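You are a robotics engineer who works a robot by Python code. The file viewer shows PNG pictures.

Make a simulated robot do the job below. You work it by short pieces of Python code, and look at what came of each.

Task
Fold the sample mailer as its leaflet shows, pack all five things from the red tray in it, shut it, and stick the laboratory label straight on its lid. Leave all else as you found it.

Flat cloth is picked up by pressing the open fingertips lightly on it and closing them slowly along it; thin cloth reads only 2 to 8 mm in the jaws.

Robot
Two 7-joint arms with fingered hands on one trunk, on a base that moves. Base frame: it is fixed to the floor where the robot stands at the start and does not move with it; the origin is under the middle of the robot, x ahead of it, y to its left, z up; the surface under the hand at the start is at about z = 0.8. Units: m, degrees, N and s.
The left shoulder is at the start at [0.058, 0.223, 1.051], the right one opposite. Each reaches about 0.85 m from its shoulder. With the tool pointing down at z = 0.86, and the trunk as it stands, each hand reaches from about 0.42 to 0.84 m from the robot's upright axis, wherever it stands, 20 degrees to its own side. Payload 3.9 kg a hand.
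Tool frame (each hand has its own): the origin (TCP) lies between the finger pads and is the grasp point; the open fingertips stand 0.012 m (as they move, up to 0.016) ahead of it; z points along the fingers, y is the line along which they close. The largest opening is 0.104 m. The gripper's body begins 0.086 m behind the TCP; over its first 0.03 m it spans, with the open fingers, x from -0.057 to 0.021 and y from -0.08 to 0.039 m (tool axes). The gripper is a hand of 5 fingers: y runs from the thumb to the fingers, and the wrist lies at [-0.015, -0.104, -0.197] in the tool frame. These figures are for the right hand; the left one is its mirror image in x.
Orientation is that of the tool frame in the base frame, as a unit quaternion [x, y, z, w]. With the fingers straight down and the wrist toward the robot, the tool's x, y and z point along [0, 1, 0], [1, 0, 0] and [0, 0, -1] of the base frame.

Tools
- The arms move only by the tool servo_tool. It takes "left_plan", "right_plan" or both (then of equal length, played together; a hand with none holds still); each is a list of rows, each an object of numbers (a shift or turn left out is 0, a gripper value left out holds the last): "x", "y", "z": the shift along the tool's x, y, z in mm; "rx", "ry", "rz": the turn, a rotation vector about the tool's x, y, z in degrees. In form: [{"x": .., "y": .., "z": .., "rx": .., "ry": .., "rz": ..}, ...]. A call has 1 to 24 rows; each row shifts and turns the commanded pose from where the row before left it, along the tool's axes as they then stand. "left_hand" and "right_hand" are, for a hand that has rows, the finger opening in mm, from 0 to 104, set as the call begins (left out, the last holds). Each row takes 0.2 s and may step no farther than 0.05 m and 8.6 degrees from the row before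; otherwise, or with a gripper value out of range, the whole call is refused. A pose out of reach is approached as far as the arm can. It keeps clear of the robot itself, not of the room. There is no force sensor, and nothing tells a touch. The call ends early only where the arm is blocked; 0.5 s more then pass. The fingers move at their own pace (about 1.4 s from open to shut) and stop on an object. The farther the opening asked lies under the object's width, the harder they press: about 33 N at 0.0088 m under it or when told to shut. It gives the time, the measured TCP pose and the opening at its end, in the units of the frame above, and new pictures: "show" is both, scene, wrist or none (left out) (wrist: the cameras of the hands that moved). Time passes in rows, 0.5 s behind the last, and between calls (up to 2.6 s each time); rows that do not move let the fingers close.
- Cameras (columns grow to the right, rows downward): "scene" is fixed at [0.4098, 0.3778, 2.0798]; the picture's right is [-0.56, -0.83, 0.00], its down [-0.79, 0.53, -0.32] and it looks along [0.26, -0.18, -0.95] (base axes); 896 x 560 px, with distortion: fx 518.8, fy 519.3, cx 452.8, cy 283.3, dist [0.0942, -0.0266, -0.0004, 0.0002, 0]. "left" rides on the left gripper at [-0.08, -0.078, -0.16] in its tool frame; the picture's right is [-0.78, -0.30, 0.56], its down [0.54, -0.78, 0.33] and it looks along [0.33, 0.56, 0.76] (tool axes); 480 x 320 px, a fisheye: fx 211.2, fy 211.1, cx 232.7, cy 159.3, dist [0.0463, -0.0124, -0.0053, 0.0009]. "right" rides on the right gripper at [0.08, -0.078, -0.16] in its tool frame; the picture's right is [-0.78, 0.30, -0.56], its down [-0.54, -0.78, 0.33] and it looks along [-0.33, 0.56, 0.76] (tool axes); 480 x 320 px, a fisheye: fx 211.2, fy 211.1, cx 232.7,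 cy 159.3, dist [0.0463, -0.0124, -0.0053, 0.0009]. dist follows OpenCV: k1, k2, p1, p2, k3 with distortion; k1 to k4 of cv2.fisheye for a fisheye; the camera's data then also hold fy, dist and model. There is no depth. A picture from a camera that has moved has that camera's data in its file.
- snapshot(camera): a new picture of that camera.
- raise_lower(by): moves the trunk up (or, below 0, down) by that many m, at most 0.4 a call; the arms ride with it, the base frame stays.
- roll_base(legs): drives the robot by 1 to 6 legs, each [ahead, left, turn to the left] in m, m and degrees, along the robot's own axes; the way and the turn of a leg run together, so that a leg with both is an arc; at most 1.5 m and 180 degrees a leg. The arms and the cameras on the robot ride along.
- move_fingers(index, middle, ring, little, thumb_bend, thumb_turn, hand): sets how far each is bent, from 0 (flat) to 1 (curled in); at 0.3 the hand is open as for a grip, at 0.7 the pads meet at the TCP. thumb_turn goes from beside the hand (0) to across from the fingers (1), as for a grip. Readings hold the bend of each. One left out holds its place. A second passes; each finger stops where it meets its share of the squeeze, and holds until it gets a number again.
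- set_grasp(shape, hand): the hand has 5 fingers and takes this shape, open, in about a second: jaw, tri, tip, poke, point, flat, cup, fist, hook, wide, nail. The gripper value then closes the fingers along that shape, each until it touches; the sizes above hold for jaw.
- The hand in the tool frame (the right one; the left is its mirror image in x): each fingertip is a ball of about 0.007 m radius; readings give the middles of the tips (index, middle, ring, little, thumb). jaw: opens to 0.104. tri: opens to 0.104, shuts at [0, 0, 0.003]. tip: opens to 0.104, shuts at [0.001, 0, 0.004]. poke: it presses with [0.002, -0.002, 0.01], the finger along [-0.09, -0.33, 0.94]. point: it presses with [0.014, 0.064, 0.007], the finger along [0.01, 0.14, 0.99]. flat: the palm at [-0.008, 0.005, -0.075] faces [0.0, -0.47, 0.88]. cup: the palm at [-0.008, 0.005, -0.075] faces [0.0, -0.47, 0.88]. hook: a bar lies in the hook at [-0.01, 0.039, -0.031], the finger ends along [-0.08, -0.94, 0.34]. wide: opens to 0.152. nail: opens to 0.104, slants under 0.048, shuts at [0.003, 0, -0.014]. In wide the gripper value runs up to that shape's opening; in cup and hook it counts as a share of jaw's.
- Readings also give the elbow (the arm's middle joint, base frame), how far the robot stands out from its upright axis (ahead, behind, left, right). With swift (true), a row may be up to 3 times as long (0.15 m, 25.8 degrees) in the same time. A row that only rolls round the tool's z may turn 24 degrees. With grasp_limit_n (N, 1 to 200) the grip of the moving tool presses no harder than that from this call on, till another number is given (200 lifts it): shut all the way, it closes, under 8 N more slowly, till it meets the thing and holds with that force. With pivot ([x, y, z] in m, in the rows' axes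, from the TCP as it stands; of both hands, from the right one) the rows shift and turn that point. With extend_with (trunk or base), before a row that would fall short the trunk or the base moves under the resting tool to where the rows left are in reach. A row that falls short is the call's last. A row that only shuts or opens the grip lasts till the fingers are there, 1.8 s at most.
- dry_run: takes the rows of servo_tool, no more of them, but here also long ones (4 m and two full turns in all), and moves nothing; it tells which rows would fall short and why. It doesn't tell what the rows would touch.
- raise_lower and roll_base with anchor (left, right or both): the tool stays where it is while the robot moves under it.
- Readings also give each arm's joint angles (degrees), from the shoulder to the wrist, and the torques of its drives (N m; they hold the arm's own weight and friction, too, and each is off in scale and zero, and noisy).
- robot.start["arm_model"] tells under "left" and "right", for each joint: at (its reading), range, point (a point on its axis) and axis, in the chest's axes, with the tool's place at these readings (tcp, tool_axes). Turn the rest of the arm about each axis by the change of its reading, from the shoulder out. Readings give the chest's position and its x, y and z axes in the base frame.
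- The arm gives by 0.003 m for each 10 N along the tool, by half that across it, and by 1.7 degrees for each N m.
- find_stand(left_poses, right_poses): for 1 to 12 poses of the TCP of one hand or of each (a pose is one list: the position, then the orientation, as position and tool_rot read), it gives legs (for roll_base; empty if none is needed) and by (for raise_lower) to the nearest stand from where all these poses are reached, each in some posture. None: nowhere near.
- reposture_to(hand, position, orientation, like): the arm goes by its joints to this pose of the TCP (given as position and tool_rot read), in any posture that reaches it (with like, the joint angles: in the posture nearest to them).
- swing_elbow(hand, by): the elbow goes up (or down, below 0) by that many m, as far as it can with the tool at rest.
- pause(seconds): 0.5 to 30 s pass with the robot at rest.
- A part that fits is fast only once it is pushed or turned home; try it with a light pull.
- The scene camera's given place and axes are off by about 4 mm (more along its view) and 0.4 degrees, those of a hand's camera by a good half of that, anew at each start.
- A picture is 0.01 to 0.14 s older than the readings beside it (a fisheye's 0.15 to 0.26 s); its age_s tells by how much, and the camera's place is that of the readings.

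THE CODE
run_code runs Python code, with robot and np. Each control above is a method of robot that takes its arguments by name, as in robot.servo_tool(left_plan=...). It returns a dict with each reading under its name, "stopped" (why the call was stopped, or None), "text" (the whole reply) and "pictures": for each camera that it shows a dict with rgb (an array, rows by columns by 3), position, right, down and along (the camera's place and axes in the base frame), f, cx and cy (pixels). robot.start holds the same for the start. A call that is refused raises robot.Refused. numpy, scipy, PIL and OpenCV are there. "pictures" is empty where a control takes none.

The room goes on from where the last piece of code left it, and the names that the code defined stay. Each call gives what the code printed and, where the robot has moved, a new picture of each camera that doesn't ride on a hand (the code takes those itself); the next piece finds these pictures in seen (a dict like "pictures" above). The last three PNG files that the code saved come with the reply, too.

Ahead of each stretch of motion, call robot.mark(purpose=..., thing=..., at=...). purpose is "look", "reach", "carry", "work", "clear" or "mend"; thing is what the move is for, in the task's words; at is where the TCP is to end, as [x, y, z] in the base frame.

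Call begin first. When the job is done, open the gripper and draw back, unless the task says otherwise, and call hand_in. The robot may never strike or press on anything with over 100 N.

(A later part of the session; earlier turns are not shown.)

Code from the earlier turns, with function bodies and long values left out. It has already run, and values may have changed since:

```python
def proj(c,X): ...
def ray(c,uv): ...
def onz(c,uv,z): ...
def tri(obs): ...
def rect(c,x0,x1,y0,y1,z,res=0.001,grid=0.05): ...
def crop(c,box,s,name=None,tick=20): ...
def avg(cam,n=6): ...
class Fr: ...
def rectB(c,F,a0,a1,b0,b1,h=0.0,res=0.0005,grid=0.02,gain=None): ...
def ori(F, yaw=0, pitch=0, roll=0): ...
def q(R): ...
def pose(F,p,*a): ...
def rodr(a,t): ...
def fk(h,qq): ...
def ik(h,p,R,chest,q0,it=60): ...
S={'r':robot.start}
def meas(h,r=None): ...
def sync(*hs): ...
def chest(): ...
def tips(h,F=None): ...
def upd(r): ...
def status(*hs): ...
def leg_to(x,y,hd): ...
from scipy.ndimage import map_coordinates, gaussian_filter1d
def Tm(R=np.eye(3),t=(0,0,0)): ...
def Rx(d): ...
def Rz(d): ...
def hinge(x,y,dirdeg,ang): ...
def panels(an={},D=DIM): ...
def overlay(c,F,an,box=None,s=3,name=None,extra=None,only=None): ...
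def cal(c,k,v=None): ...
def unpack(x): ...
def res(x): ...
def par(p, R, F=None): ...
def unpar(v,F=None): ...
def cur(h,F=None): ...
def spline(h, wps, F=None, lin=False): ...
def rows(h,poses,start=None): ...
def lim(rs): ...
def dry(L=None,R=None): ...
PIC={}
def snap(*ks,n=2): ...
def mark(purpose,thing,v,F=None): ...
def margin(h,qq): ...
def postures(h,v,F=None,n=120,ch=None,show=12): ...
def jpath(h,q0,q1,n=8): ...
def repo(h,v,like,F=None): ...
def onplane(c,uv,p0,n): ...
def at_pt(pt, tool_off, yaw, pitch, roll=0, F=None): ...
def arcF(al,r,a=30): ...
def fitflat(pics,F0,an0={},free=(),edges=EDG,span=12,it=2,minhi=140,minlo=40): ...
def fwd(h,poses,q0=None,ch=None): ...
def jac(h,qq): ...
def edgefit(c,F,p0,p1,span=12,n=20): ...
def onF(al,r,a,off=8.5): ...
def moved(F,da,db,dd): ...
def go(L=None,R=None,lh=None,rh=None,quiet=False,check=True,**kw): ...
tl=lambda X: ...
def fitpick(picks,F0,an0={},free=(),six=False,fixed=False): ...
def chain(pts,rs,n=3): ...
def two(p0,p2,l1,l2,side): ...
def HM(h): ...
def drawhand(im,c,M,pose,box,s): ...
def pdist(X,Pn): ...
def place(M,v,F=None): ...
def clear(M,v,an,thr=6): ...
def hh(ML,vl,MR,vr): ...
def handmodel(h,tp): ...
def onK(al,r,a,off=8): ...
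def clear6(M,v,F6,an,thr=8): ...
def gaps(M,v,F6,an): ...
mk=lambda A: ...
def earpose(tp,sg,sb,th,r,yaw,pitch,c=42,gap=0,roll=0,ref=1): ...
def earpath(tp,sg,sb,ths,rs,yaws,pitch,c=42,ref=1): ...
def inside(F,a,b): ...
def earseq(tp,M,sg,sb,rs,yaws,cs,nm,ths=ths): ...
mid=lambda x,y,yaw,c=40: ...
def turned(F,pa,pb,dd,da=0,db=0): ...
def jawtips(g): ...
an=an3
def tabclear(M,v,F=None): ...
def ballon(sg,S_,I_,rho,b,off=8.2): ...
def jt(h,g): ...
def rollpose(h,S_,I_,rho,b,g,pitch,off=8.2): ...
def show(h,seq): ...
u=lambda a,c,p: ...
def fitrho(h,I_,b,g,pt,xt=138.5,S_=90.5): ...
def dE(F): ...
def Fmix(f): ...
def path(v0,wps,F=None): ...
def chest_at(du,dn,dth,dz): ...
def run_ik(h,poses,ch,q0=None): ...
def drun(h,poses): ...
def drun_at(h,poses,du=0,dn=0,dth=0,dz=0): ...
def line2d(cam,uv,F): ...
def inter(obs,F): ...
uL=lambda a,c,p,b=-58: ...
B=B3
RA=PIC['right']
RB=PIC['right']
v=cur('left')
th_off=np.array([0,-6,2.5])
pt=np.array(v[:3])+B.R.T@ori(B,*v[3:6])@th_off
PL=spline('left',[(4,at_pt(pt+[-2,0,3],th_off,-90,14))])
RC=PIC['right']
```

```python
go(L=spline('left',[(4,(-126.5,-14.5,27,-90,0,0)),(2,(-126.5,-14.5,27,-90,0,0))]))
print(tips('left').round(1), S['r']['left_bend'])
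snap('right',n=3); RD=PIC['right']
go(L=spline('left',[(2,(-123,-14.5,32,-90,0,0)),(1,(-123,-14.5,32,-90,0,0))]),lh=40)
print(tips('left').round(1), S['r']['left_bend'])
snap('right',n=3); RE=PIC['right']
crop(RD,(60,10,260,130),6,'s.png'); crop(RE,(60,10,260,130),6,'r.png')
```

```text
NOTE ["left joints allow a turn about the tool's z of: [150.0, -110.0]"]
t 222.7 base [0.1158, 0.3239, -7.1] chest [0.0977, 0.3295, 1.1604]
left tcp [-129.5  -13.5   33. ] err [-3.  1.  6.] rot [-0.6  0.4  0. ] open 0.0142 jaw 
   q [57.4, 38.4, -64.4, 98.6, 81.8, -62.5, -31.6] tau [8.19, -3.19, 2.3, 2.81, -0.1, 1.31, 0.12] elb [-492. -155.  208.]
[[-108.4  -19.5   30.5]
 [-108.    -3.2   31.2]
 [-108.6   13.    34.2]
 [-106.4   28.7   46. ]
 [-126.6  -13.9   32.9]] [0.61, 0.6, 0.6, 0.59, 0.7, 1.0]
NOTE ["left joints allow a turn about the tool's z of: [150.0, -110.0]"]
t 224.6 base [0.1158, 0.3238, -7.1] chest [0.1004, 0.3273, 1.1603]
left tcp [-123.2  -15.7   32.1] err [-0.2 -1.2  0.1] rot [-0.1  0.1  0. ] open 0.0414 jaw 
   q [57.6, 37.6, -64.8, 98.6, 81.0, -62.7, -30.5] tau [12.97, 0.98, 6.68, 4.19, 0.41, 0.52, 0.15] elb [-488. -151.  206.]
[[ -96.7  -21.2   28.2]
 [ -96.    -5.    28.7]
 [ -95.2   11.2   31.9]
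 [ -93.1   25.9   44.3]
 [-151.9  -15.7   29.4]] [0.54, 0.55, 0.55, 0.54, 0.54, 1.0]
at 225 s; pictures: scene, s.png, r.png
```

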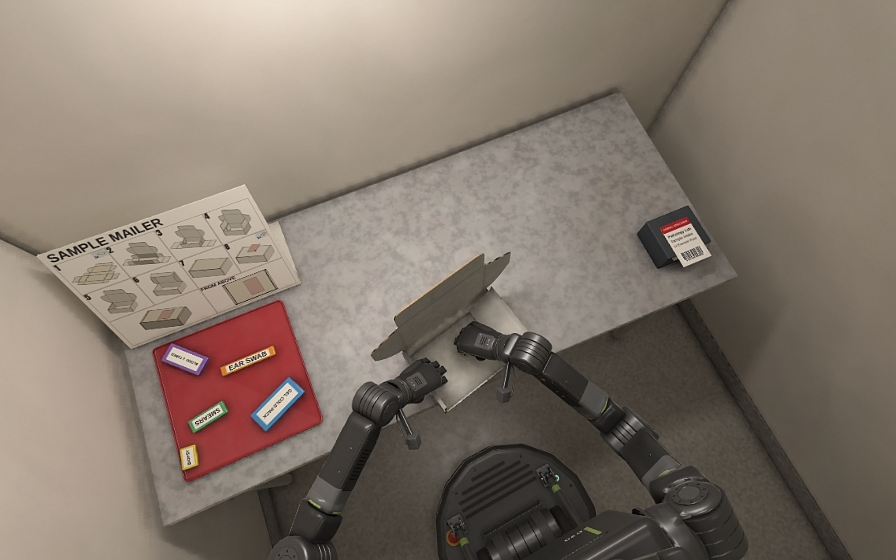

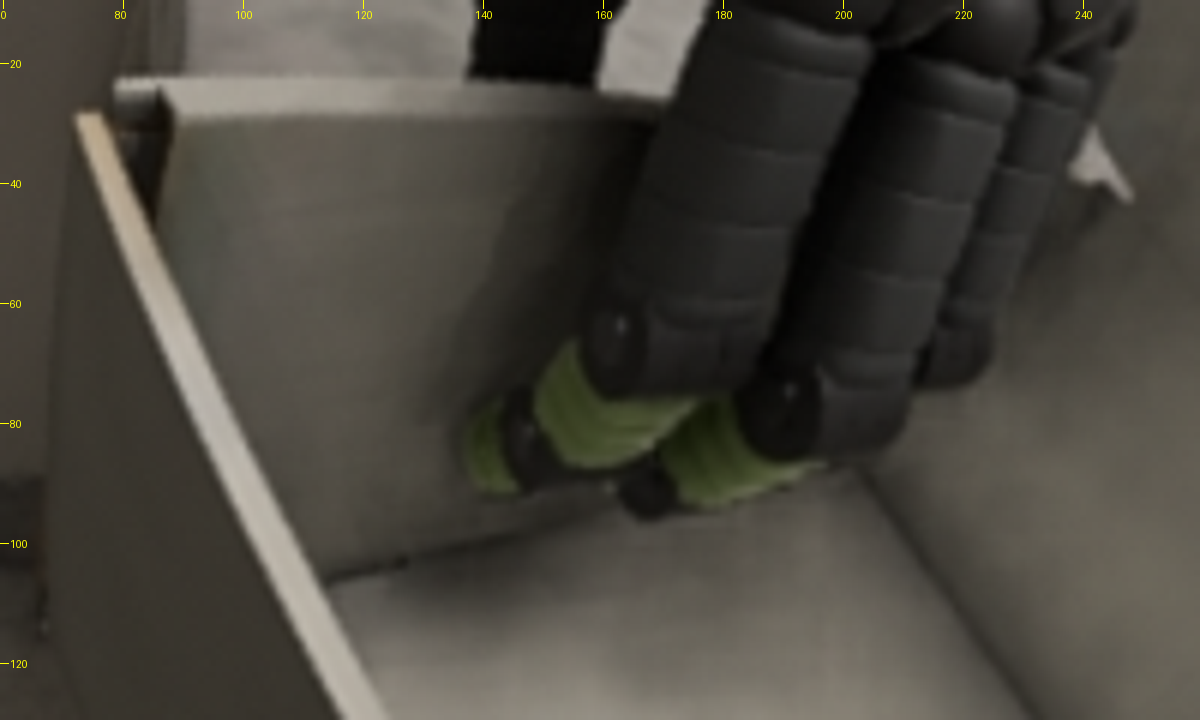

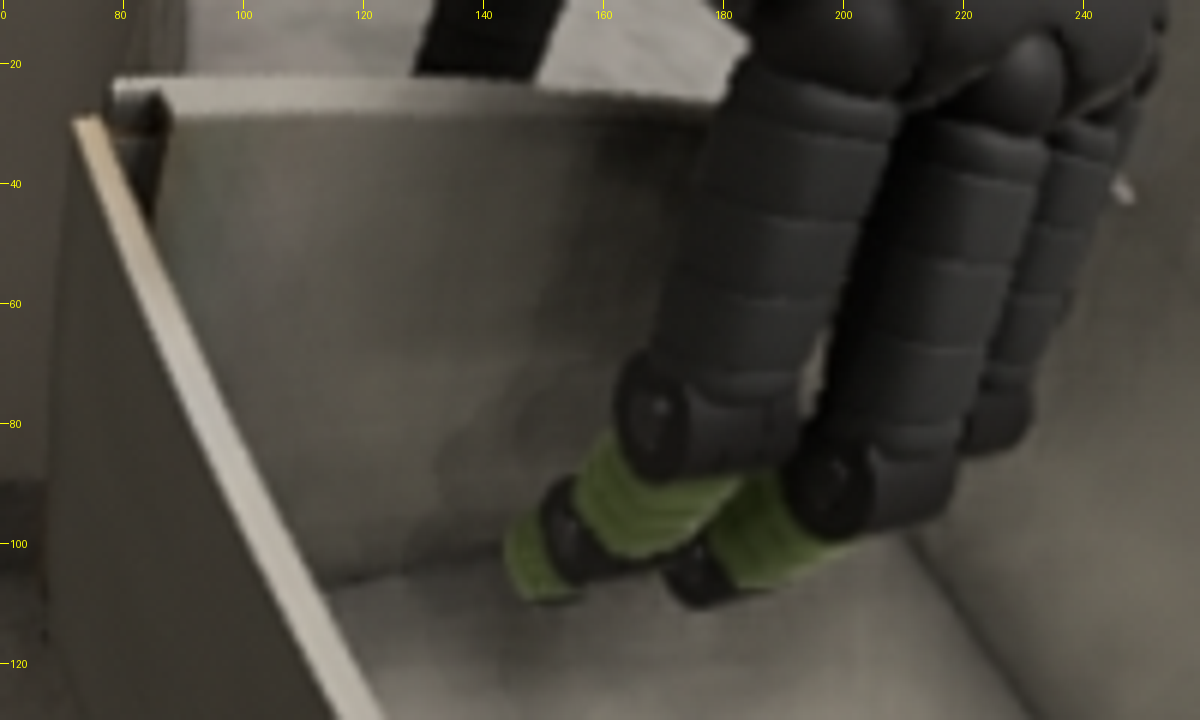

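```python
B3,an3=fitpick([('scene','WR',5,(510.5,253.5)),('scene','WL',5,(371,355.5))],B,an,free=())
vl=cur('left'); vr=cur('right')
PL=spline('left',[(4,(-123,-15,34,-90,0,0)),(2,(-123,-15,23,-90,0,0))],lin=True)
PR=spline('right',[(5,vr),(3,vr+[4,-2,62,6,0,0]),(3,(55,-12,112,58,10,0)),(3,(112,-17,122,80,12,0))])
MR=HM('right'); ML=handmodel('left',jt('left',8)); an.update(IL=180)
for r in PR[5:]: w=par(*r); print(w.round(),clear(MR,w,an,12),hh(ML,(-123,-15,33,-90,0,0),MR,w))
print(lim(rows('right',PR)))
drun('right',PR+[unpar(v) for v in [(120,-17,100,90,12,0),(118,-17,62,90,12,0),(108,-17,48,90,12,0),(130,-17,35,90,0,0),(130,-17,35,90,-10,0)]])
qq=fwd('right',PR+[unpar(v) for v in [(120,-17,100,90,12,0),(118,-17,62,90,12,0),(108,-17,48,90,12,0),(130,-17,35,90,0,0),(130,-17,35,90,-10,0)]])
```

```text
pose [ 3.6 -2.8  0.7  0.   0.   0. ] deg 3.0 {} res [0.7 0.7]
[13.  3. 12. 31.  8. -0.] [('f0', 'table', 1), ('f1', 'table', 3), ('f2', 'table', 5), ('th', 'table', 4)] (59, 'f1', 'f0')
[14.  2. 38. 34.  8.  0.] [] (59, 'f1', 'f0')
[16.  1. 62. 37.  8.  0.] [] (64, 'f1', 'f0')
[24. -2. 82. 42.  8.  0.] [] (75, 'f1', 'f0')
[ 39.  -8. 101.  50.   9.   0.] [] (93, 'palm', 'f0')
[ 55. -12. 112.  58.  10.   0.] [] (110, 'palm', 'f0')
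[ 72. -14. 117.  65.  11.   0.] [] (126, 'palm', 'f1')
[ 91. -16. 121.  73.  11.   0.] [] (143, 'palm', 'f1')
[112. -17. 122.  80.  12.   0.] [] (163, 'palm', 'f1')
(np.float64(25.8), np.float64(8.1))
['every row is in reach']
[(0, 2), (0, 2), (0, 2), (0, 2), (0, 2), (0, 2), (0, 3), (0, 4), (0, 8), (0, 15), (0, 24), (0, 23), (0, 19), (0, 14), (0, 10), (0, 13), (0, 15), (0, 14), (0, 13)] [  47.   25.  -30.   82. -113.  102.  113.] elb [ 260. -284.  154.]
at 225 s; pictures: scene
```

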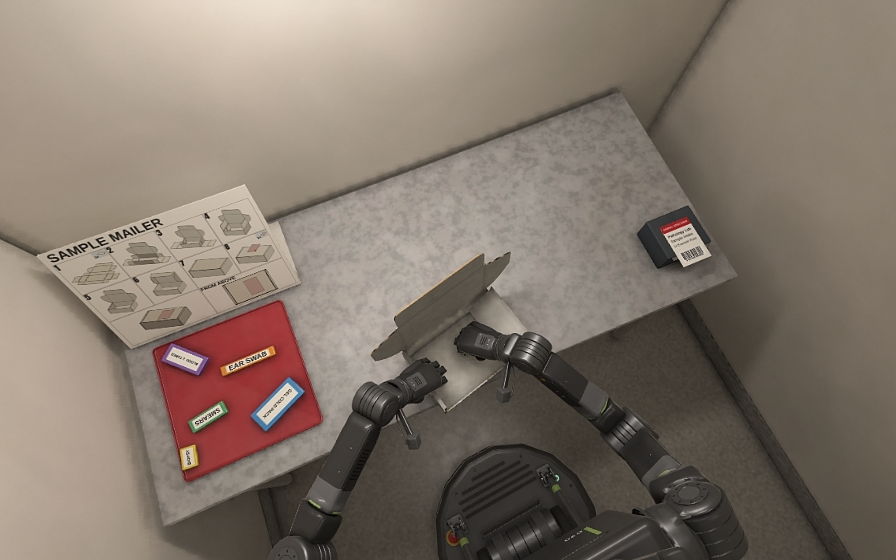

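```python
mark('mend','right inner side panel of the mailer',(112,-17,122))
go(L=PL,R=PR,lh=0)
print(tips('left').round(1))
snap('scene','left','right')
overlay(PIC['scene'],B,an,(350,235,575,425),5,'s.png')
overlay(PIC['left'],B,an,(160,0,360,200),5,'l.png',only=['base','F','SR','IR','K'])
overlay(PIC['right'],B,an,(100,40,360,300),4,'r.png',only=['base','F','SR','IR','K'])
```

```text
NOTE ["left joints allow a turn about the tool's z of: [150.0, -110.0]", "right joints allow a turn about the tool's z of: [70.0, -300.0]"]
t 229.5 base [0.1158, 0.3238, -7.1] chest [0.0999, 0.326, 1.1602]
left tcp [-120.9  -15.1   29.8] err [ 2.1 -0.1  6.8] rot [-0.6  0.4  0.5] open 0.0061 jaw 
   q [57.3, 37.6, -64.7, 98.7, 81.1, -62.3, -31.3] tau [7.92, 2.12, 2.49, 0.61, -1.12, -0.04, 0.17] elb [-489. -155.  205.]
right tcp [110.7 -18.3 123.5] err [-1.3 -1.3  1.5] rot [-0.2 -0.3 -0.2] open 0.0 jaw 
   q [44.7, 25.8, -15.3, 87.8, -97.1, 100.1, 123.6] tau [16.47, 2.7, 4.75, 4.04, 0.64, -0.58, 0.2] elb [ 264. -293.  147.]
[[-109.2  -19.8   27. ]
 [-109.    -3.6   25.1]
 [-107.7   11.6   31.3]
 [-109.4   28.5   43.6]
 [-125.6  -14.4   27.6]]
at 230 s; pictures: scene, s.png, l.png, r.png
```

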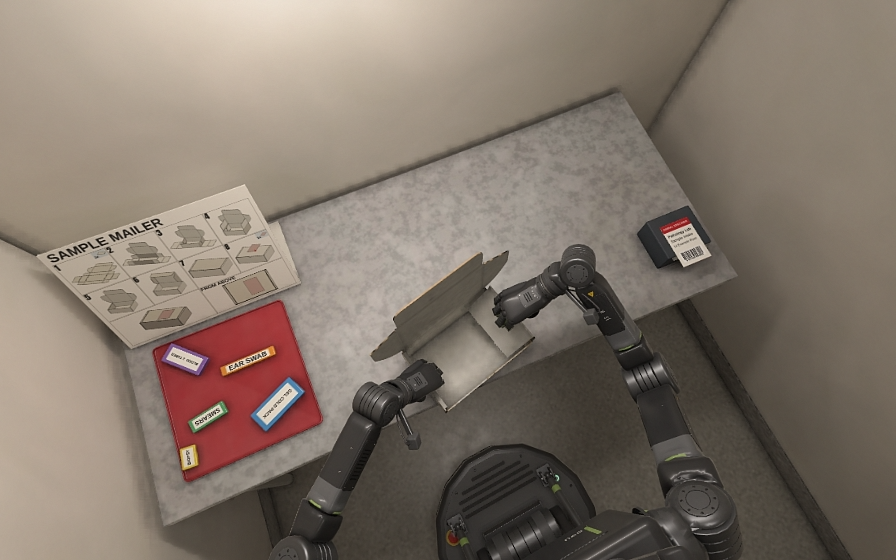

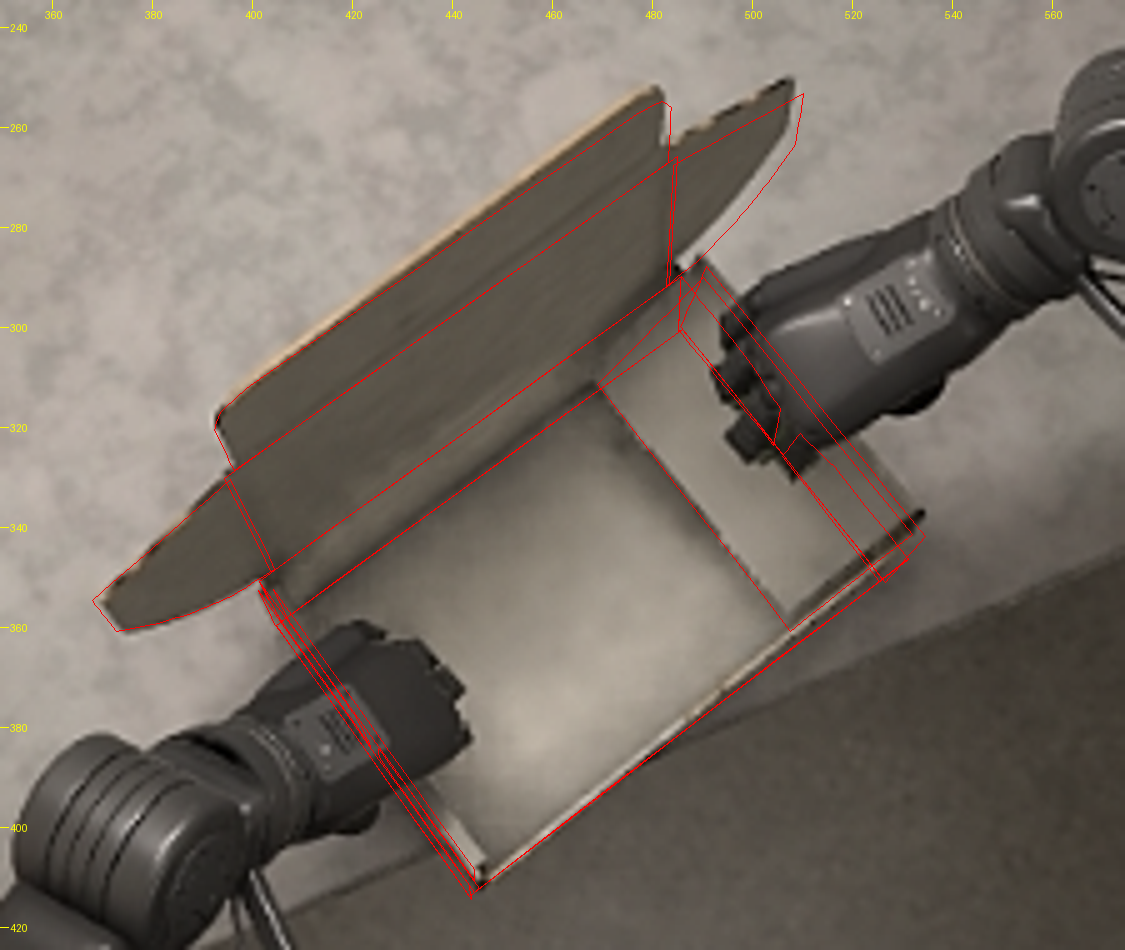

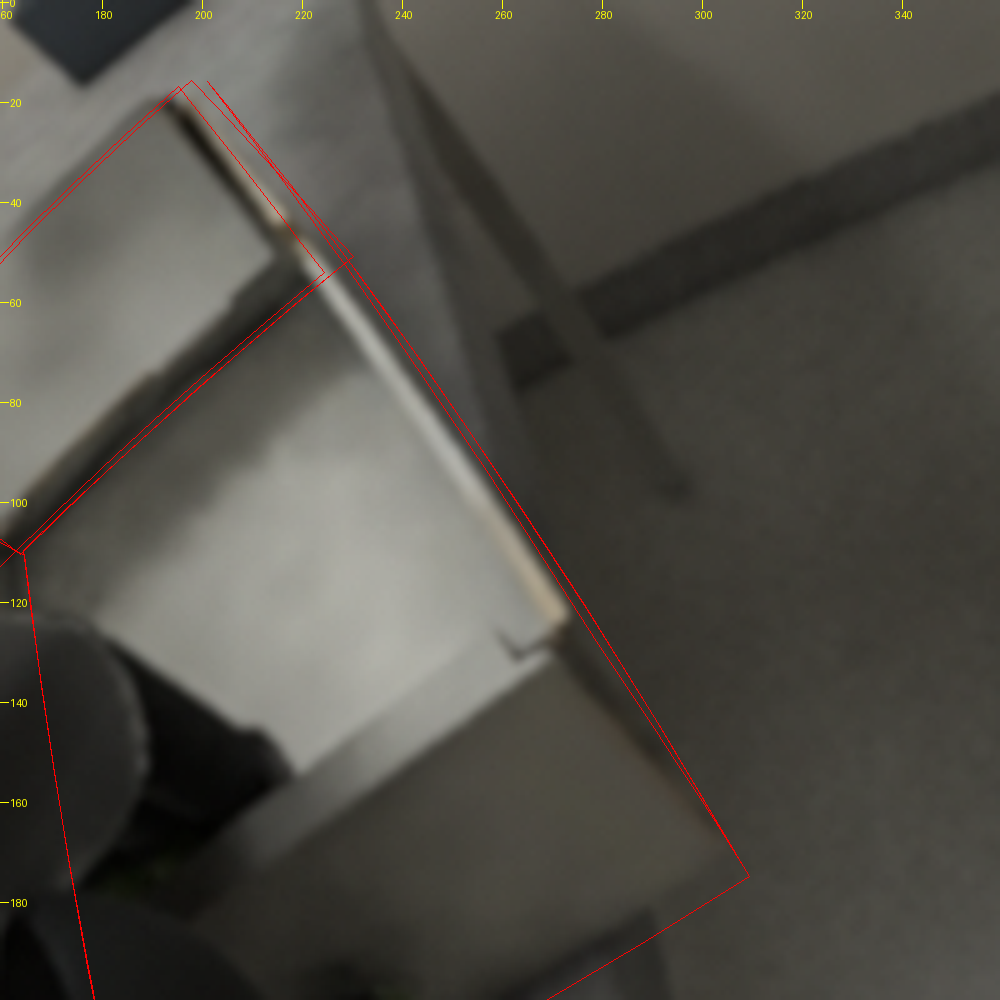

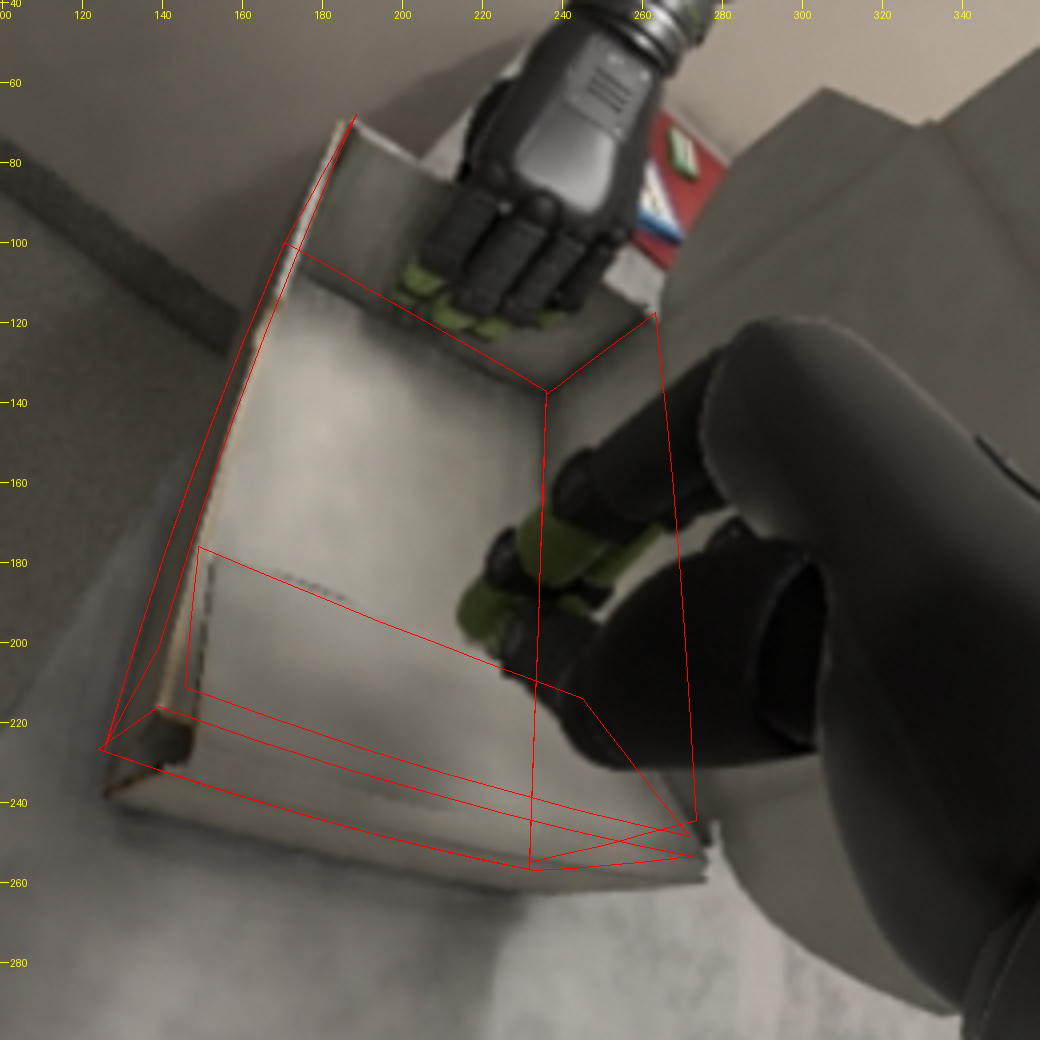

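```python
an['SR']=83
pk=[('right','base',1,(126.5,238)),('right','F',1,(139.5,216.5)),('right','F',2,(185,70.5)),('right','SR',2,(141,232)),('right','SR',1,(275.5,259.5)),('right','WL',5,(306,61)),('scene','WR',5,(508,250.5)),('scene','WL',5,(369.5,355)),('scene','SR',2,(534,337)),('left','F',2,(272,123))]
B3,an3=fitpick(pk,B,an,free=('K','F','SR'))
overlay(PIC['right'],B3,an3,(100,40,360,300),4,'r.png',only=['base','F','SR','IR','K','SL','IL'])
print(tips('left',B3).round(1),cur('right',B3).round())
print('L2',inter([('right',(170,235)),('left',(175,35.5))],B3))
```

```text
pose [7.7 0.9 1.9 0.  0.  0. ] deg 4.2 {'K': 85.6, 'F': 88.4, 'SR': 81.5} res [1.3 5.2 2.2 0.4 0.6 1.8 1.4 1.4 3.1 5. ]
[[-117.5  -16.8   27. ]
 [-116.8   -0.6   25.1]
 [-115.    14.5   31.3]
 [-116.1   31.5   43.6]
 [-133.7  -10.8   27.6]] [104. -21. 122.  78.  12.   0.]
L2 [136.1  82.1]
at 230 s; pictures: r.png
```

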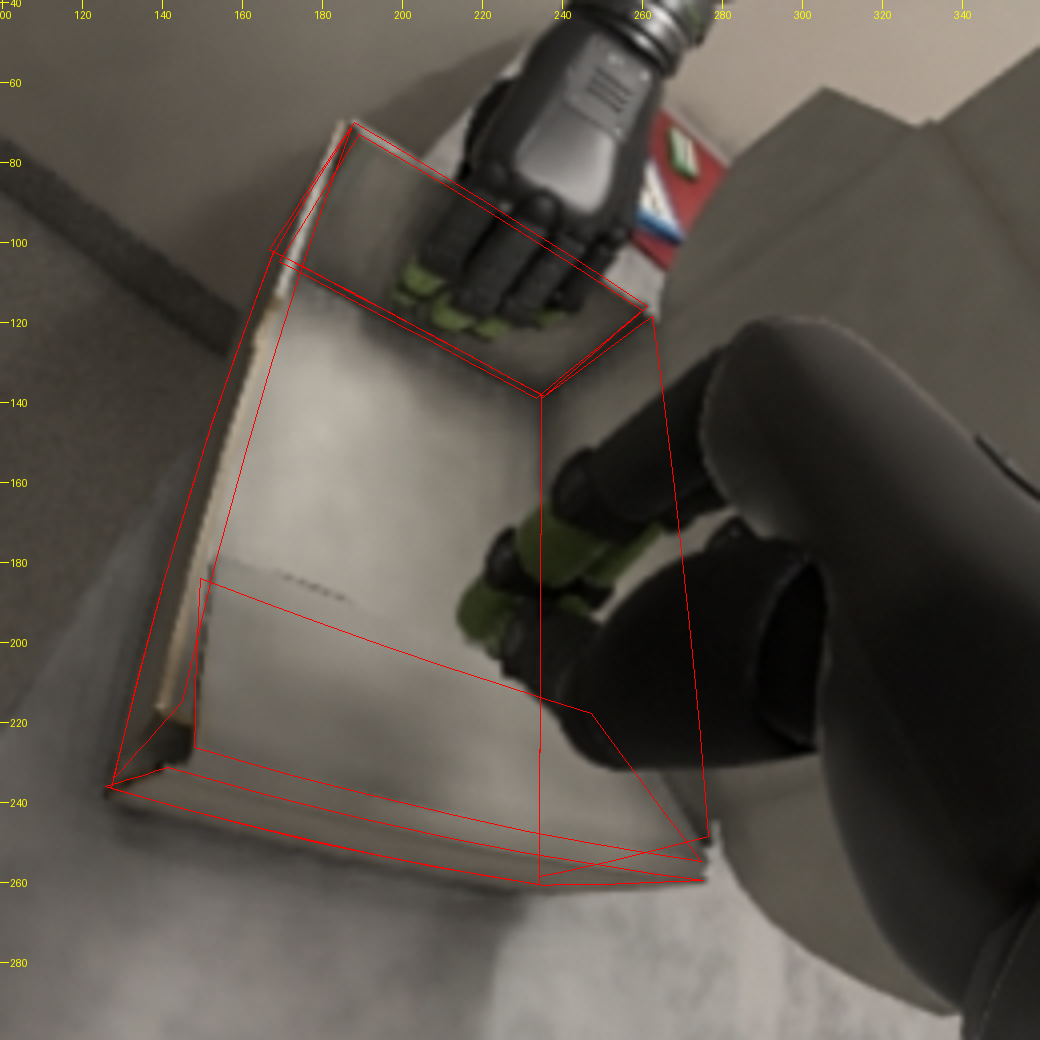

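```python
B=B3; an=an3; an['F']=85.5
vl=cur('left')
PL=spline('left',[(3,vl+[0,0,-5,0,0,0])])
PR=spline('right',[(3,(119,-17,108,90,12,0)),(3,(117,-17,62,90,12,0)),(2,(105,-17,47,90,12,0))])
MR=handmodel('right',jt('right',56))
for r in PR: w=par(*r); print(w.round(),clear(MR,w,an,6))
go(L=PL,R=PR,rh=56)
print(tips('right').round(1))
go(R=spline('right',[(1,(114,-17,42,90,9,0)),(1,(117,-17,38,90,6,0))],lin=True),rh=30,quiet=True)
print(tips('right').round(1))
go(R=spline('right',[(1,(122,-17,34,90,3,0)),(1,(123,-17,31,90,0,0)),(3,(123,-17,31,90,0,0))],lin=True),rh=0)
print(tips('right').round(1),S['r']['right_bend'])
snap('left','right',n=3)
crop(PIC['left'],(120,0,300,150),7,'l.png'); crop(PIC['right'],(140,110,320,260),7,'r.png')
```

```text
[111. -19. 120.  84.  12.   0.] []
[117. -18. 115.  88.  12.  -0.] []
[119. -17. 108.  90.  12.   0.] []
[119. -17.  95.  90.  12.   0.] [('th', 'SR', 5)]
[118. -17.  77.  90.  12.   0.] [('th', 'SR', 5)]
[117. -17.  62.  90.  12.   0.] [('th', 'SR', 5)]
[113. -17.  53.  90.  12.   0.] [('f0', 'IR', 3), ('f1', 'IR', 3), ('th', 'SR', 2)]
[105. -17.  47.  90.  12.   0.] [('f0', 'IR', 2), ('f1', 'IR', 2), ('f2', 'IR', 6), ('th', 'FR', 6), ('th', 'SR', -4), ('th', 'IR', 2)]
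NOTE ["left joints allow a turn about the tool's z of: [150.0, -110.0]", "right joints allow a turn about the tool's z of: [80.0, -290.0]"]
t 231.7 base [0.1158, 0.3238, -7.1] chest [0.0995, 0.3275, 1.159]
left tcp [-128.6  -11.3   29.4] err [ 2.5  0.3 11.4] rot [-0.7  0.7  0.4] open 0.006 jaw 
   q [57.2, 37.5, -64.6, 98.6, 81.0, -62.1, -31.4] tau [4.98, 2.4, -0.6, -0.11, -1.3, -0.33, 0.12] elb [-500. -140.  205.]
right tcp [104.2 -18.6  49.3] err [-0.8 -1.6  2.3] rot [-0.3 -0.1  0.1] open 0.0577 jaw 
   q [46.6, 27.3, -27.0, 73.6, -91.3, 96.8, 104.3] tau [16.43, 2.23, 5.18, 4.58, 0.98, -0.34, 0.19] elb [ 259. -300.  153.]
[[ 69.1 -25.2  52.9]
 [ 68.7  -7.2  52.3]
 [ 70.    8.8  55.4]
 [ 70.3  23.1  68.5]
 [141.1 -18.5  38. ]]
NOTE ["right joints allow a turn about the tool's z of: [80.0, -290.0]"]
[[ 89.1 -25.8  37.8]
 [ 88.7  -8.   39.8]
 [ 90.7   7.4  43.1]
 [ 91.9  21.9  55.3]
 [140.3 -20.6  35.5]]
NOTE ["right joints allow a turn about the tool's z of: [80.0, -300.0]"]
t 234.8 base [0.1157, 0.3238, -7.1] chest [0.0992, 0.3273, 1.1595]
right tcp [125.4 -18.3  35.2] err [ 2.4 -1.3  4.2] rot [-0.2 -0.1  0.3] open 0.0132 jaw 
   q [48.6, 28.9, -32.4, 76.4, -99.3, 96.6, 107.0] tau [14.83, -0.73, 3.93, 3.85, 1.34, -0.83, 0.15] elb [ 263. -295.  163.]
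[[116.5 -24.6  32.1]
 [115.5  -7.4  33.5]
 [112.4   8.5  35.9]
 [115.7  24.4  46.8]
 [134.9 -18.9  33.7]] [0.7, 0.7, 0.66, 0.69, 0.65, 1.0]
at 235 s; pictures: scene, l.png, r.png
```

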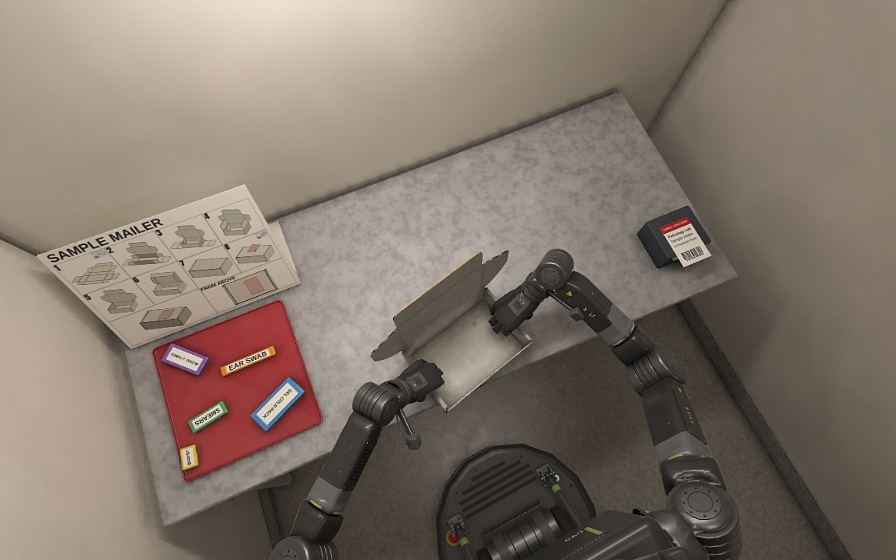

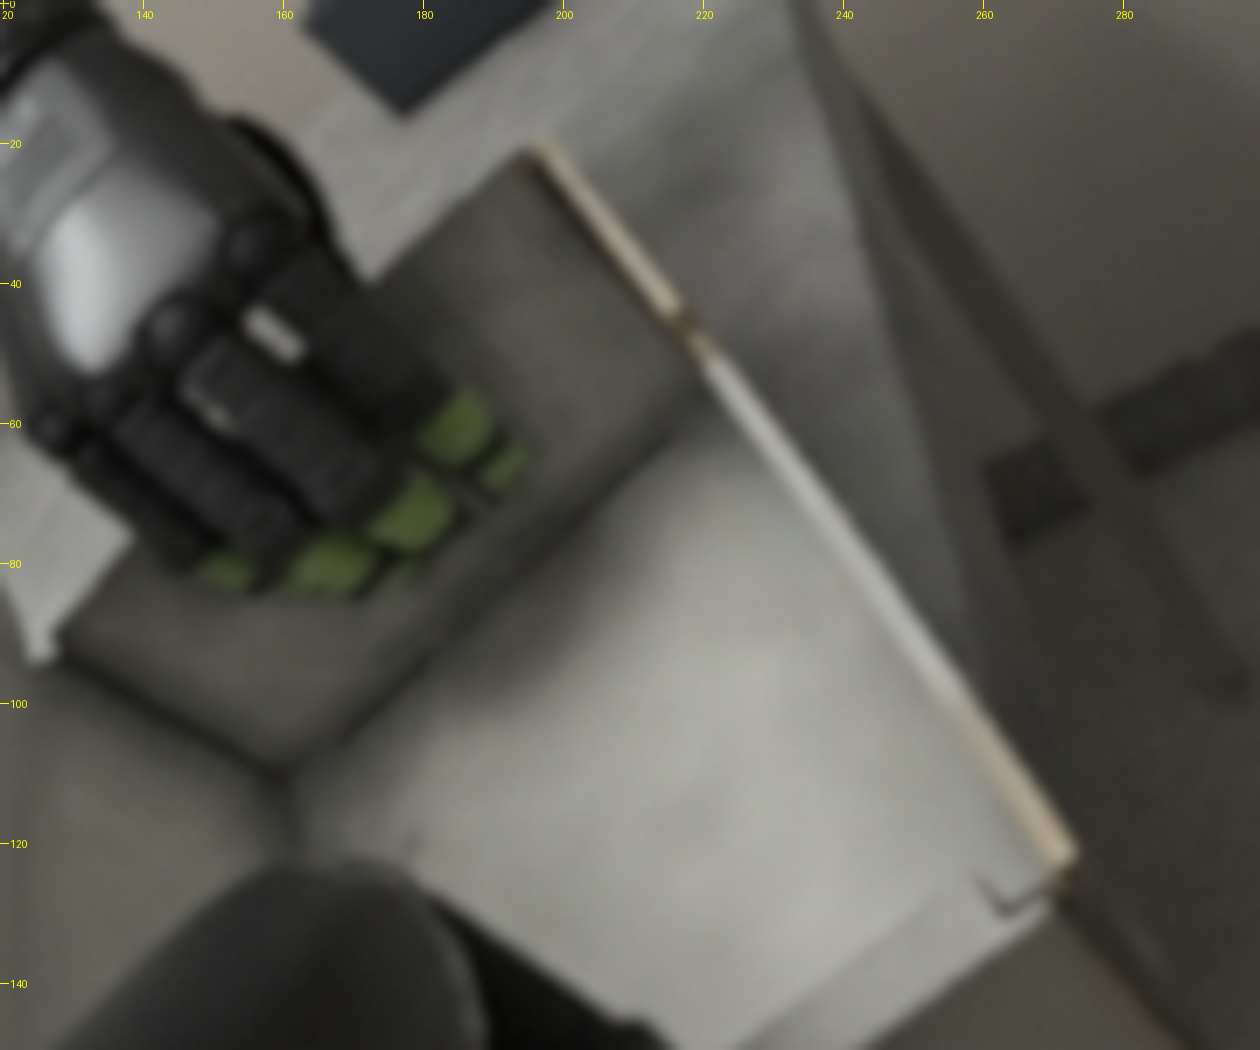

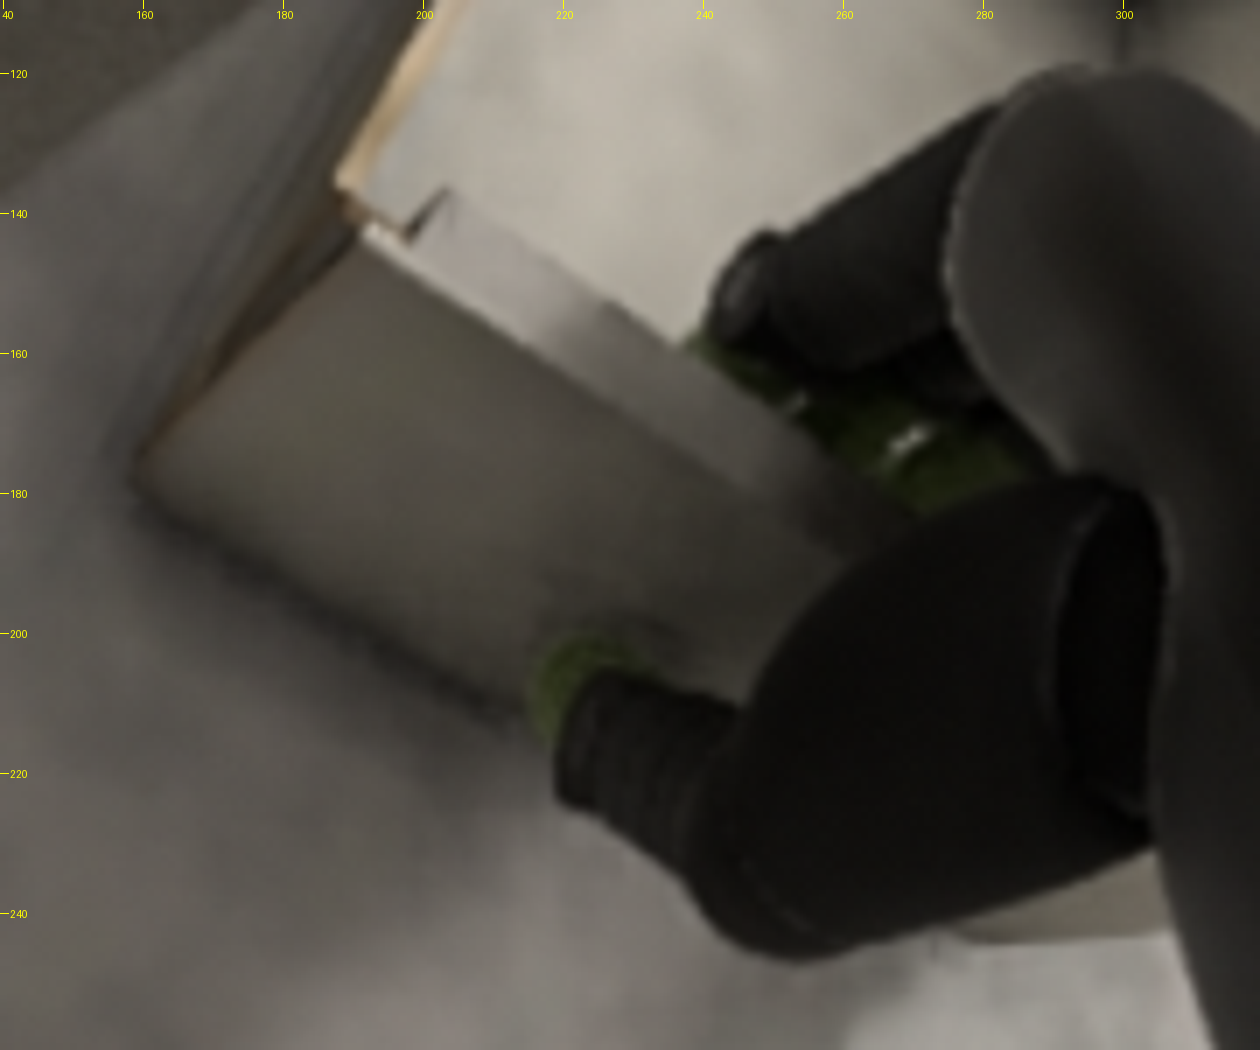

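```python
for cam,sg,items in (('right',1,(('out',(205,153.3)),('out',(240,177.3)),('in',(226,150.6)),('in',(236,157.5)),('in',(205,136.6)))),('left',-1,(('out',(250,145.5)),('out',(230,158.5)),('in',(240,138.5)),('in',(252,130.5))))):
    for nm,uv in items:
        o,d=line2d(cam,uv,B); a_=sg*(129.1 if nm=='out' else 120.9); print(cam,nm,o.round(),d.round(2),'c',round(o[1]+d[1]*(a_-o[0])/d[0],1))
crop(PIC['left'],(200,100,300,190),11,'l.png')
print('right roll top from both',inter([('right',(226,150.6)),('left',(183,30))],B))
```

```text
right out [201. 194.] [-0.55 -0.84] c 84.4
right out [201. 194.] [-0.55 -0.84] c 83.4
right in [201. 194.] [-0.61 -0.8 ] c 88.4
right in [201. 194.] [-0.61 -0.8 ] c 88.4
right in [201. 194.] [-0.6 -0.8] c 88.0
left out [-212.  187.] [ 0.61 -0.79] c 79.6
left out [-212.  187.] [ 0.62 -0.79] c 81.2
left in [-212.  187.] [ 0.65 -0.76] c 81.7
left in [-212.  187.] [ 0.65 -0.76] c 80.8
right roll top from both [118.7  85.5]
at 235 s; pictures: l.png
```

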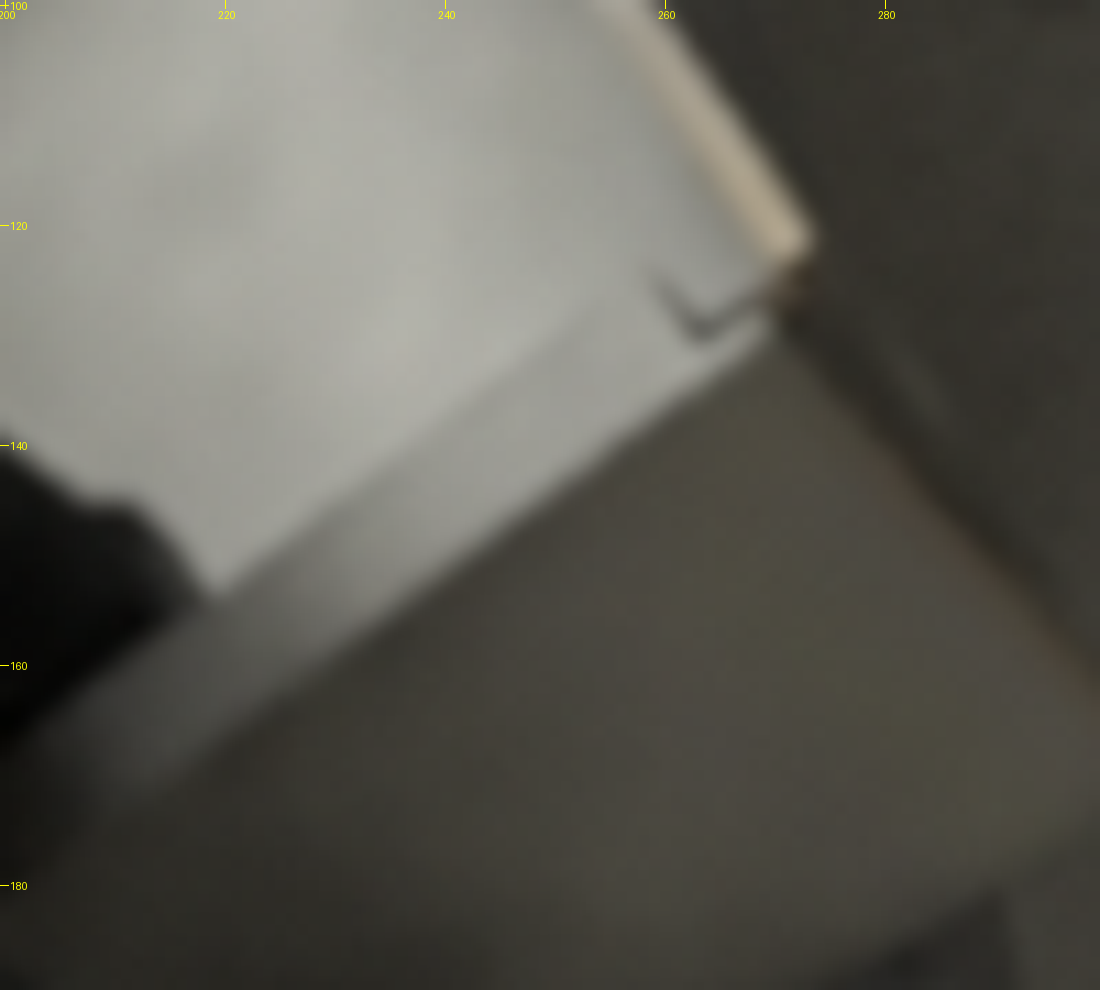

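```python
def strip(cam='right',sg=1,b=-55,F=None):
    F=F or B; c=PIC[cam]; G=c['rgb'].astype(float); aa=np.arange(105,140,.1); pr=0
    for bb in np.arange(b-8,b+8.1,2):
        uv=proj(c,F.w(np.c_[sg*aa,np.full(len(aa),bb),np.full(len(aa),83.)]/1000)); pr=pr+np.array([map_coordinates(G[...,k],uv[:,::-1].T,order=3) for k in range(3)])
    pr=pr/9; g=pr.mean(0); d=gaussian_filter1d(g,4,order=1)
    print('a :',aa[::10].round().astype(int).tolist()); print('g :',g[::10].round().astype(int).tolist())
strip(b=-45)
v=cur('right')
go(R=spline('right',[(4,(121.5,-17,22,90,-8,0)),(2,(121.5,-17,22,90,-8,0))]))
print(tips('right').round(1),S['r']['right_bend'])
snap('left','right',n=3); strip(b=-45)
crop(PIC['left'],(120,0,300,150),7,'l.png'); crop(PIC['right'],(140,110,320,260),7,'r.png')
```

```text
a : [105, 106, 107, 108, 109, 110, 111, 112, 113, 114, 115, 116, 117, 118, 119, 120, 121, 122, 123, 124, 125, 126, 127, 128, 129, 130, 131, 132, 133, 134, 135, 136, 137, 138, 139]
g : [108, 105, 104, 101, 99, 96, 96, 93, 93, 94, 93, 92, 92, 85, 82, 83, 83, 83, 81, 80, 79, 78, 75, 64, 58, 58, 59, 60, 59, 59, 59, 58, 58, 58, 57]
NOTE ["right joints allow a turn about the tool's z of: [70.0, -300.0]"]
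t 236.6 base [0.1157, 0.3238, -7.1] chest [0.098, 0.3265, 1.1598]
right tcp [123.5 -17.1  32.6] err [ 2.  -0.1 10.6] rot [-0.2 -0.5 -0.1] open 0.0093 jaw 
   q [50.4, 28.5, -36.6, 79.5, -105.1, 97.0, 110.7] tau [8.01, -1.93, 0.28, 1.69, 0.7, -0.51, 0.14] elb [ 261. -291.  170.]
[[117.  -23.7  29.4]
 [116.5  -6.3  29.7]
 [115.5  10.9  32.8]
 [114.1  24.7  43.9]
 [134.2 -18.   32.4]] [0.71, 0.71, 0.7, 0.7, 0.65, 1.0]
a : [105, 106, 107, 108, 109, 110, 111, 112, 113, 114, 115, 116, 117, 118, 119, 120, 121, 122, 123, 124, 125, 126, 127, 128, 129, 130, 131, 132, 133, 134, 135, 136, 137, 138, 139]
g : [115, 110, 107, 106, 105, 106, 104, 100, 96, 91, 86, 83, 80, 79, 77, 78, 80, 80, 79, 77, 76, 76, 74, 65, 55, 56, 58, 59, 59, 56, 56, 54, 49, 46, 44]
at 237 s; pictures: scene, l.png, r.png
```

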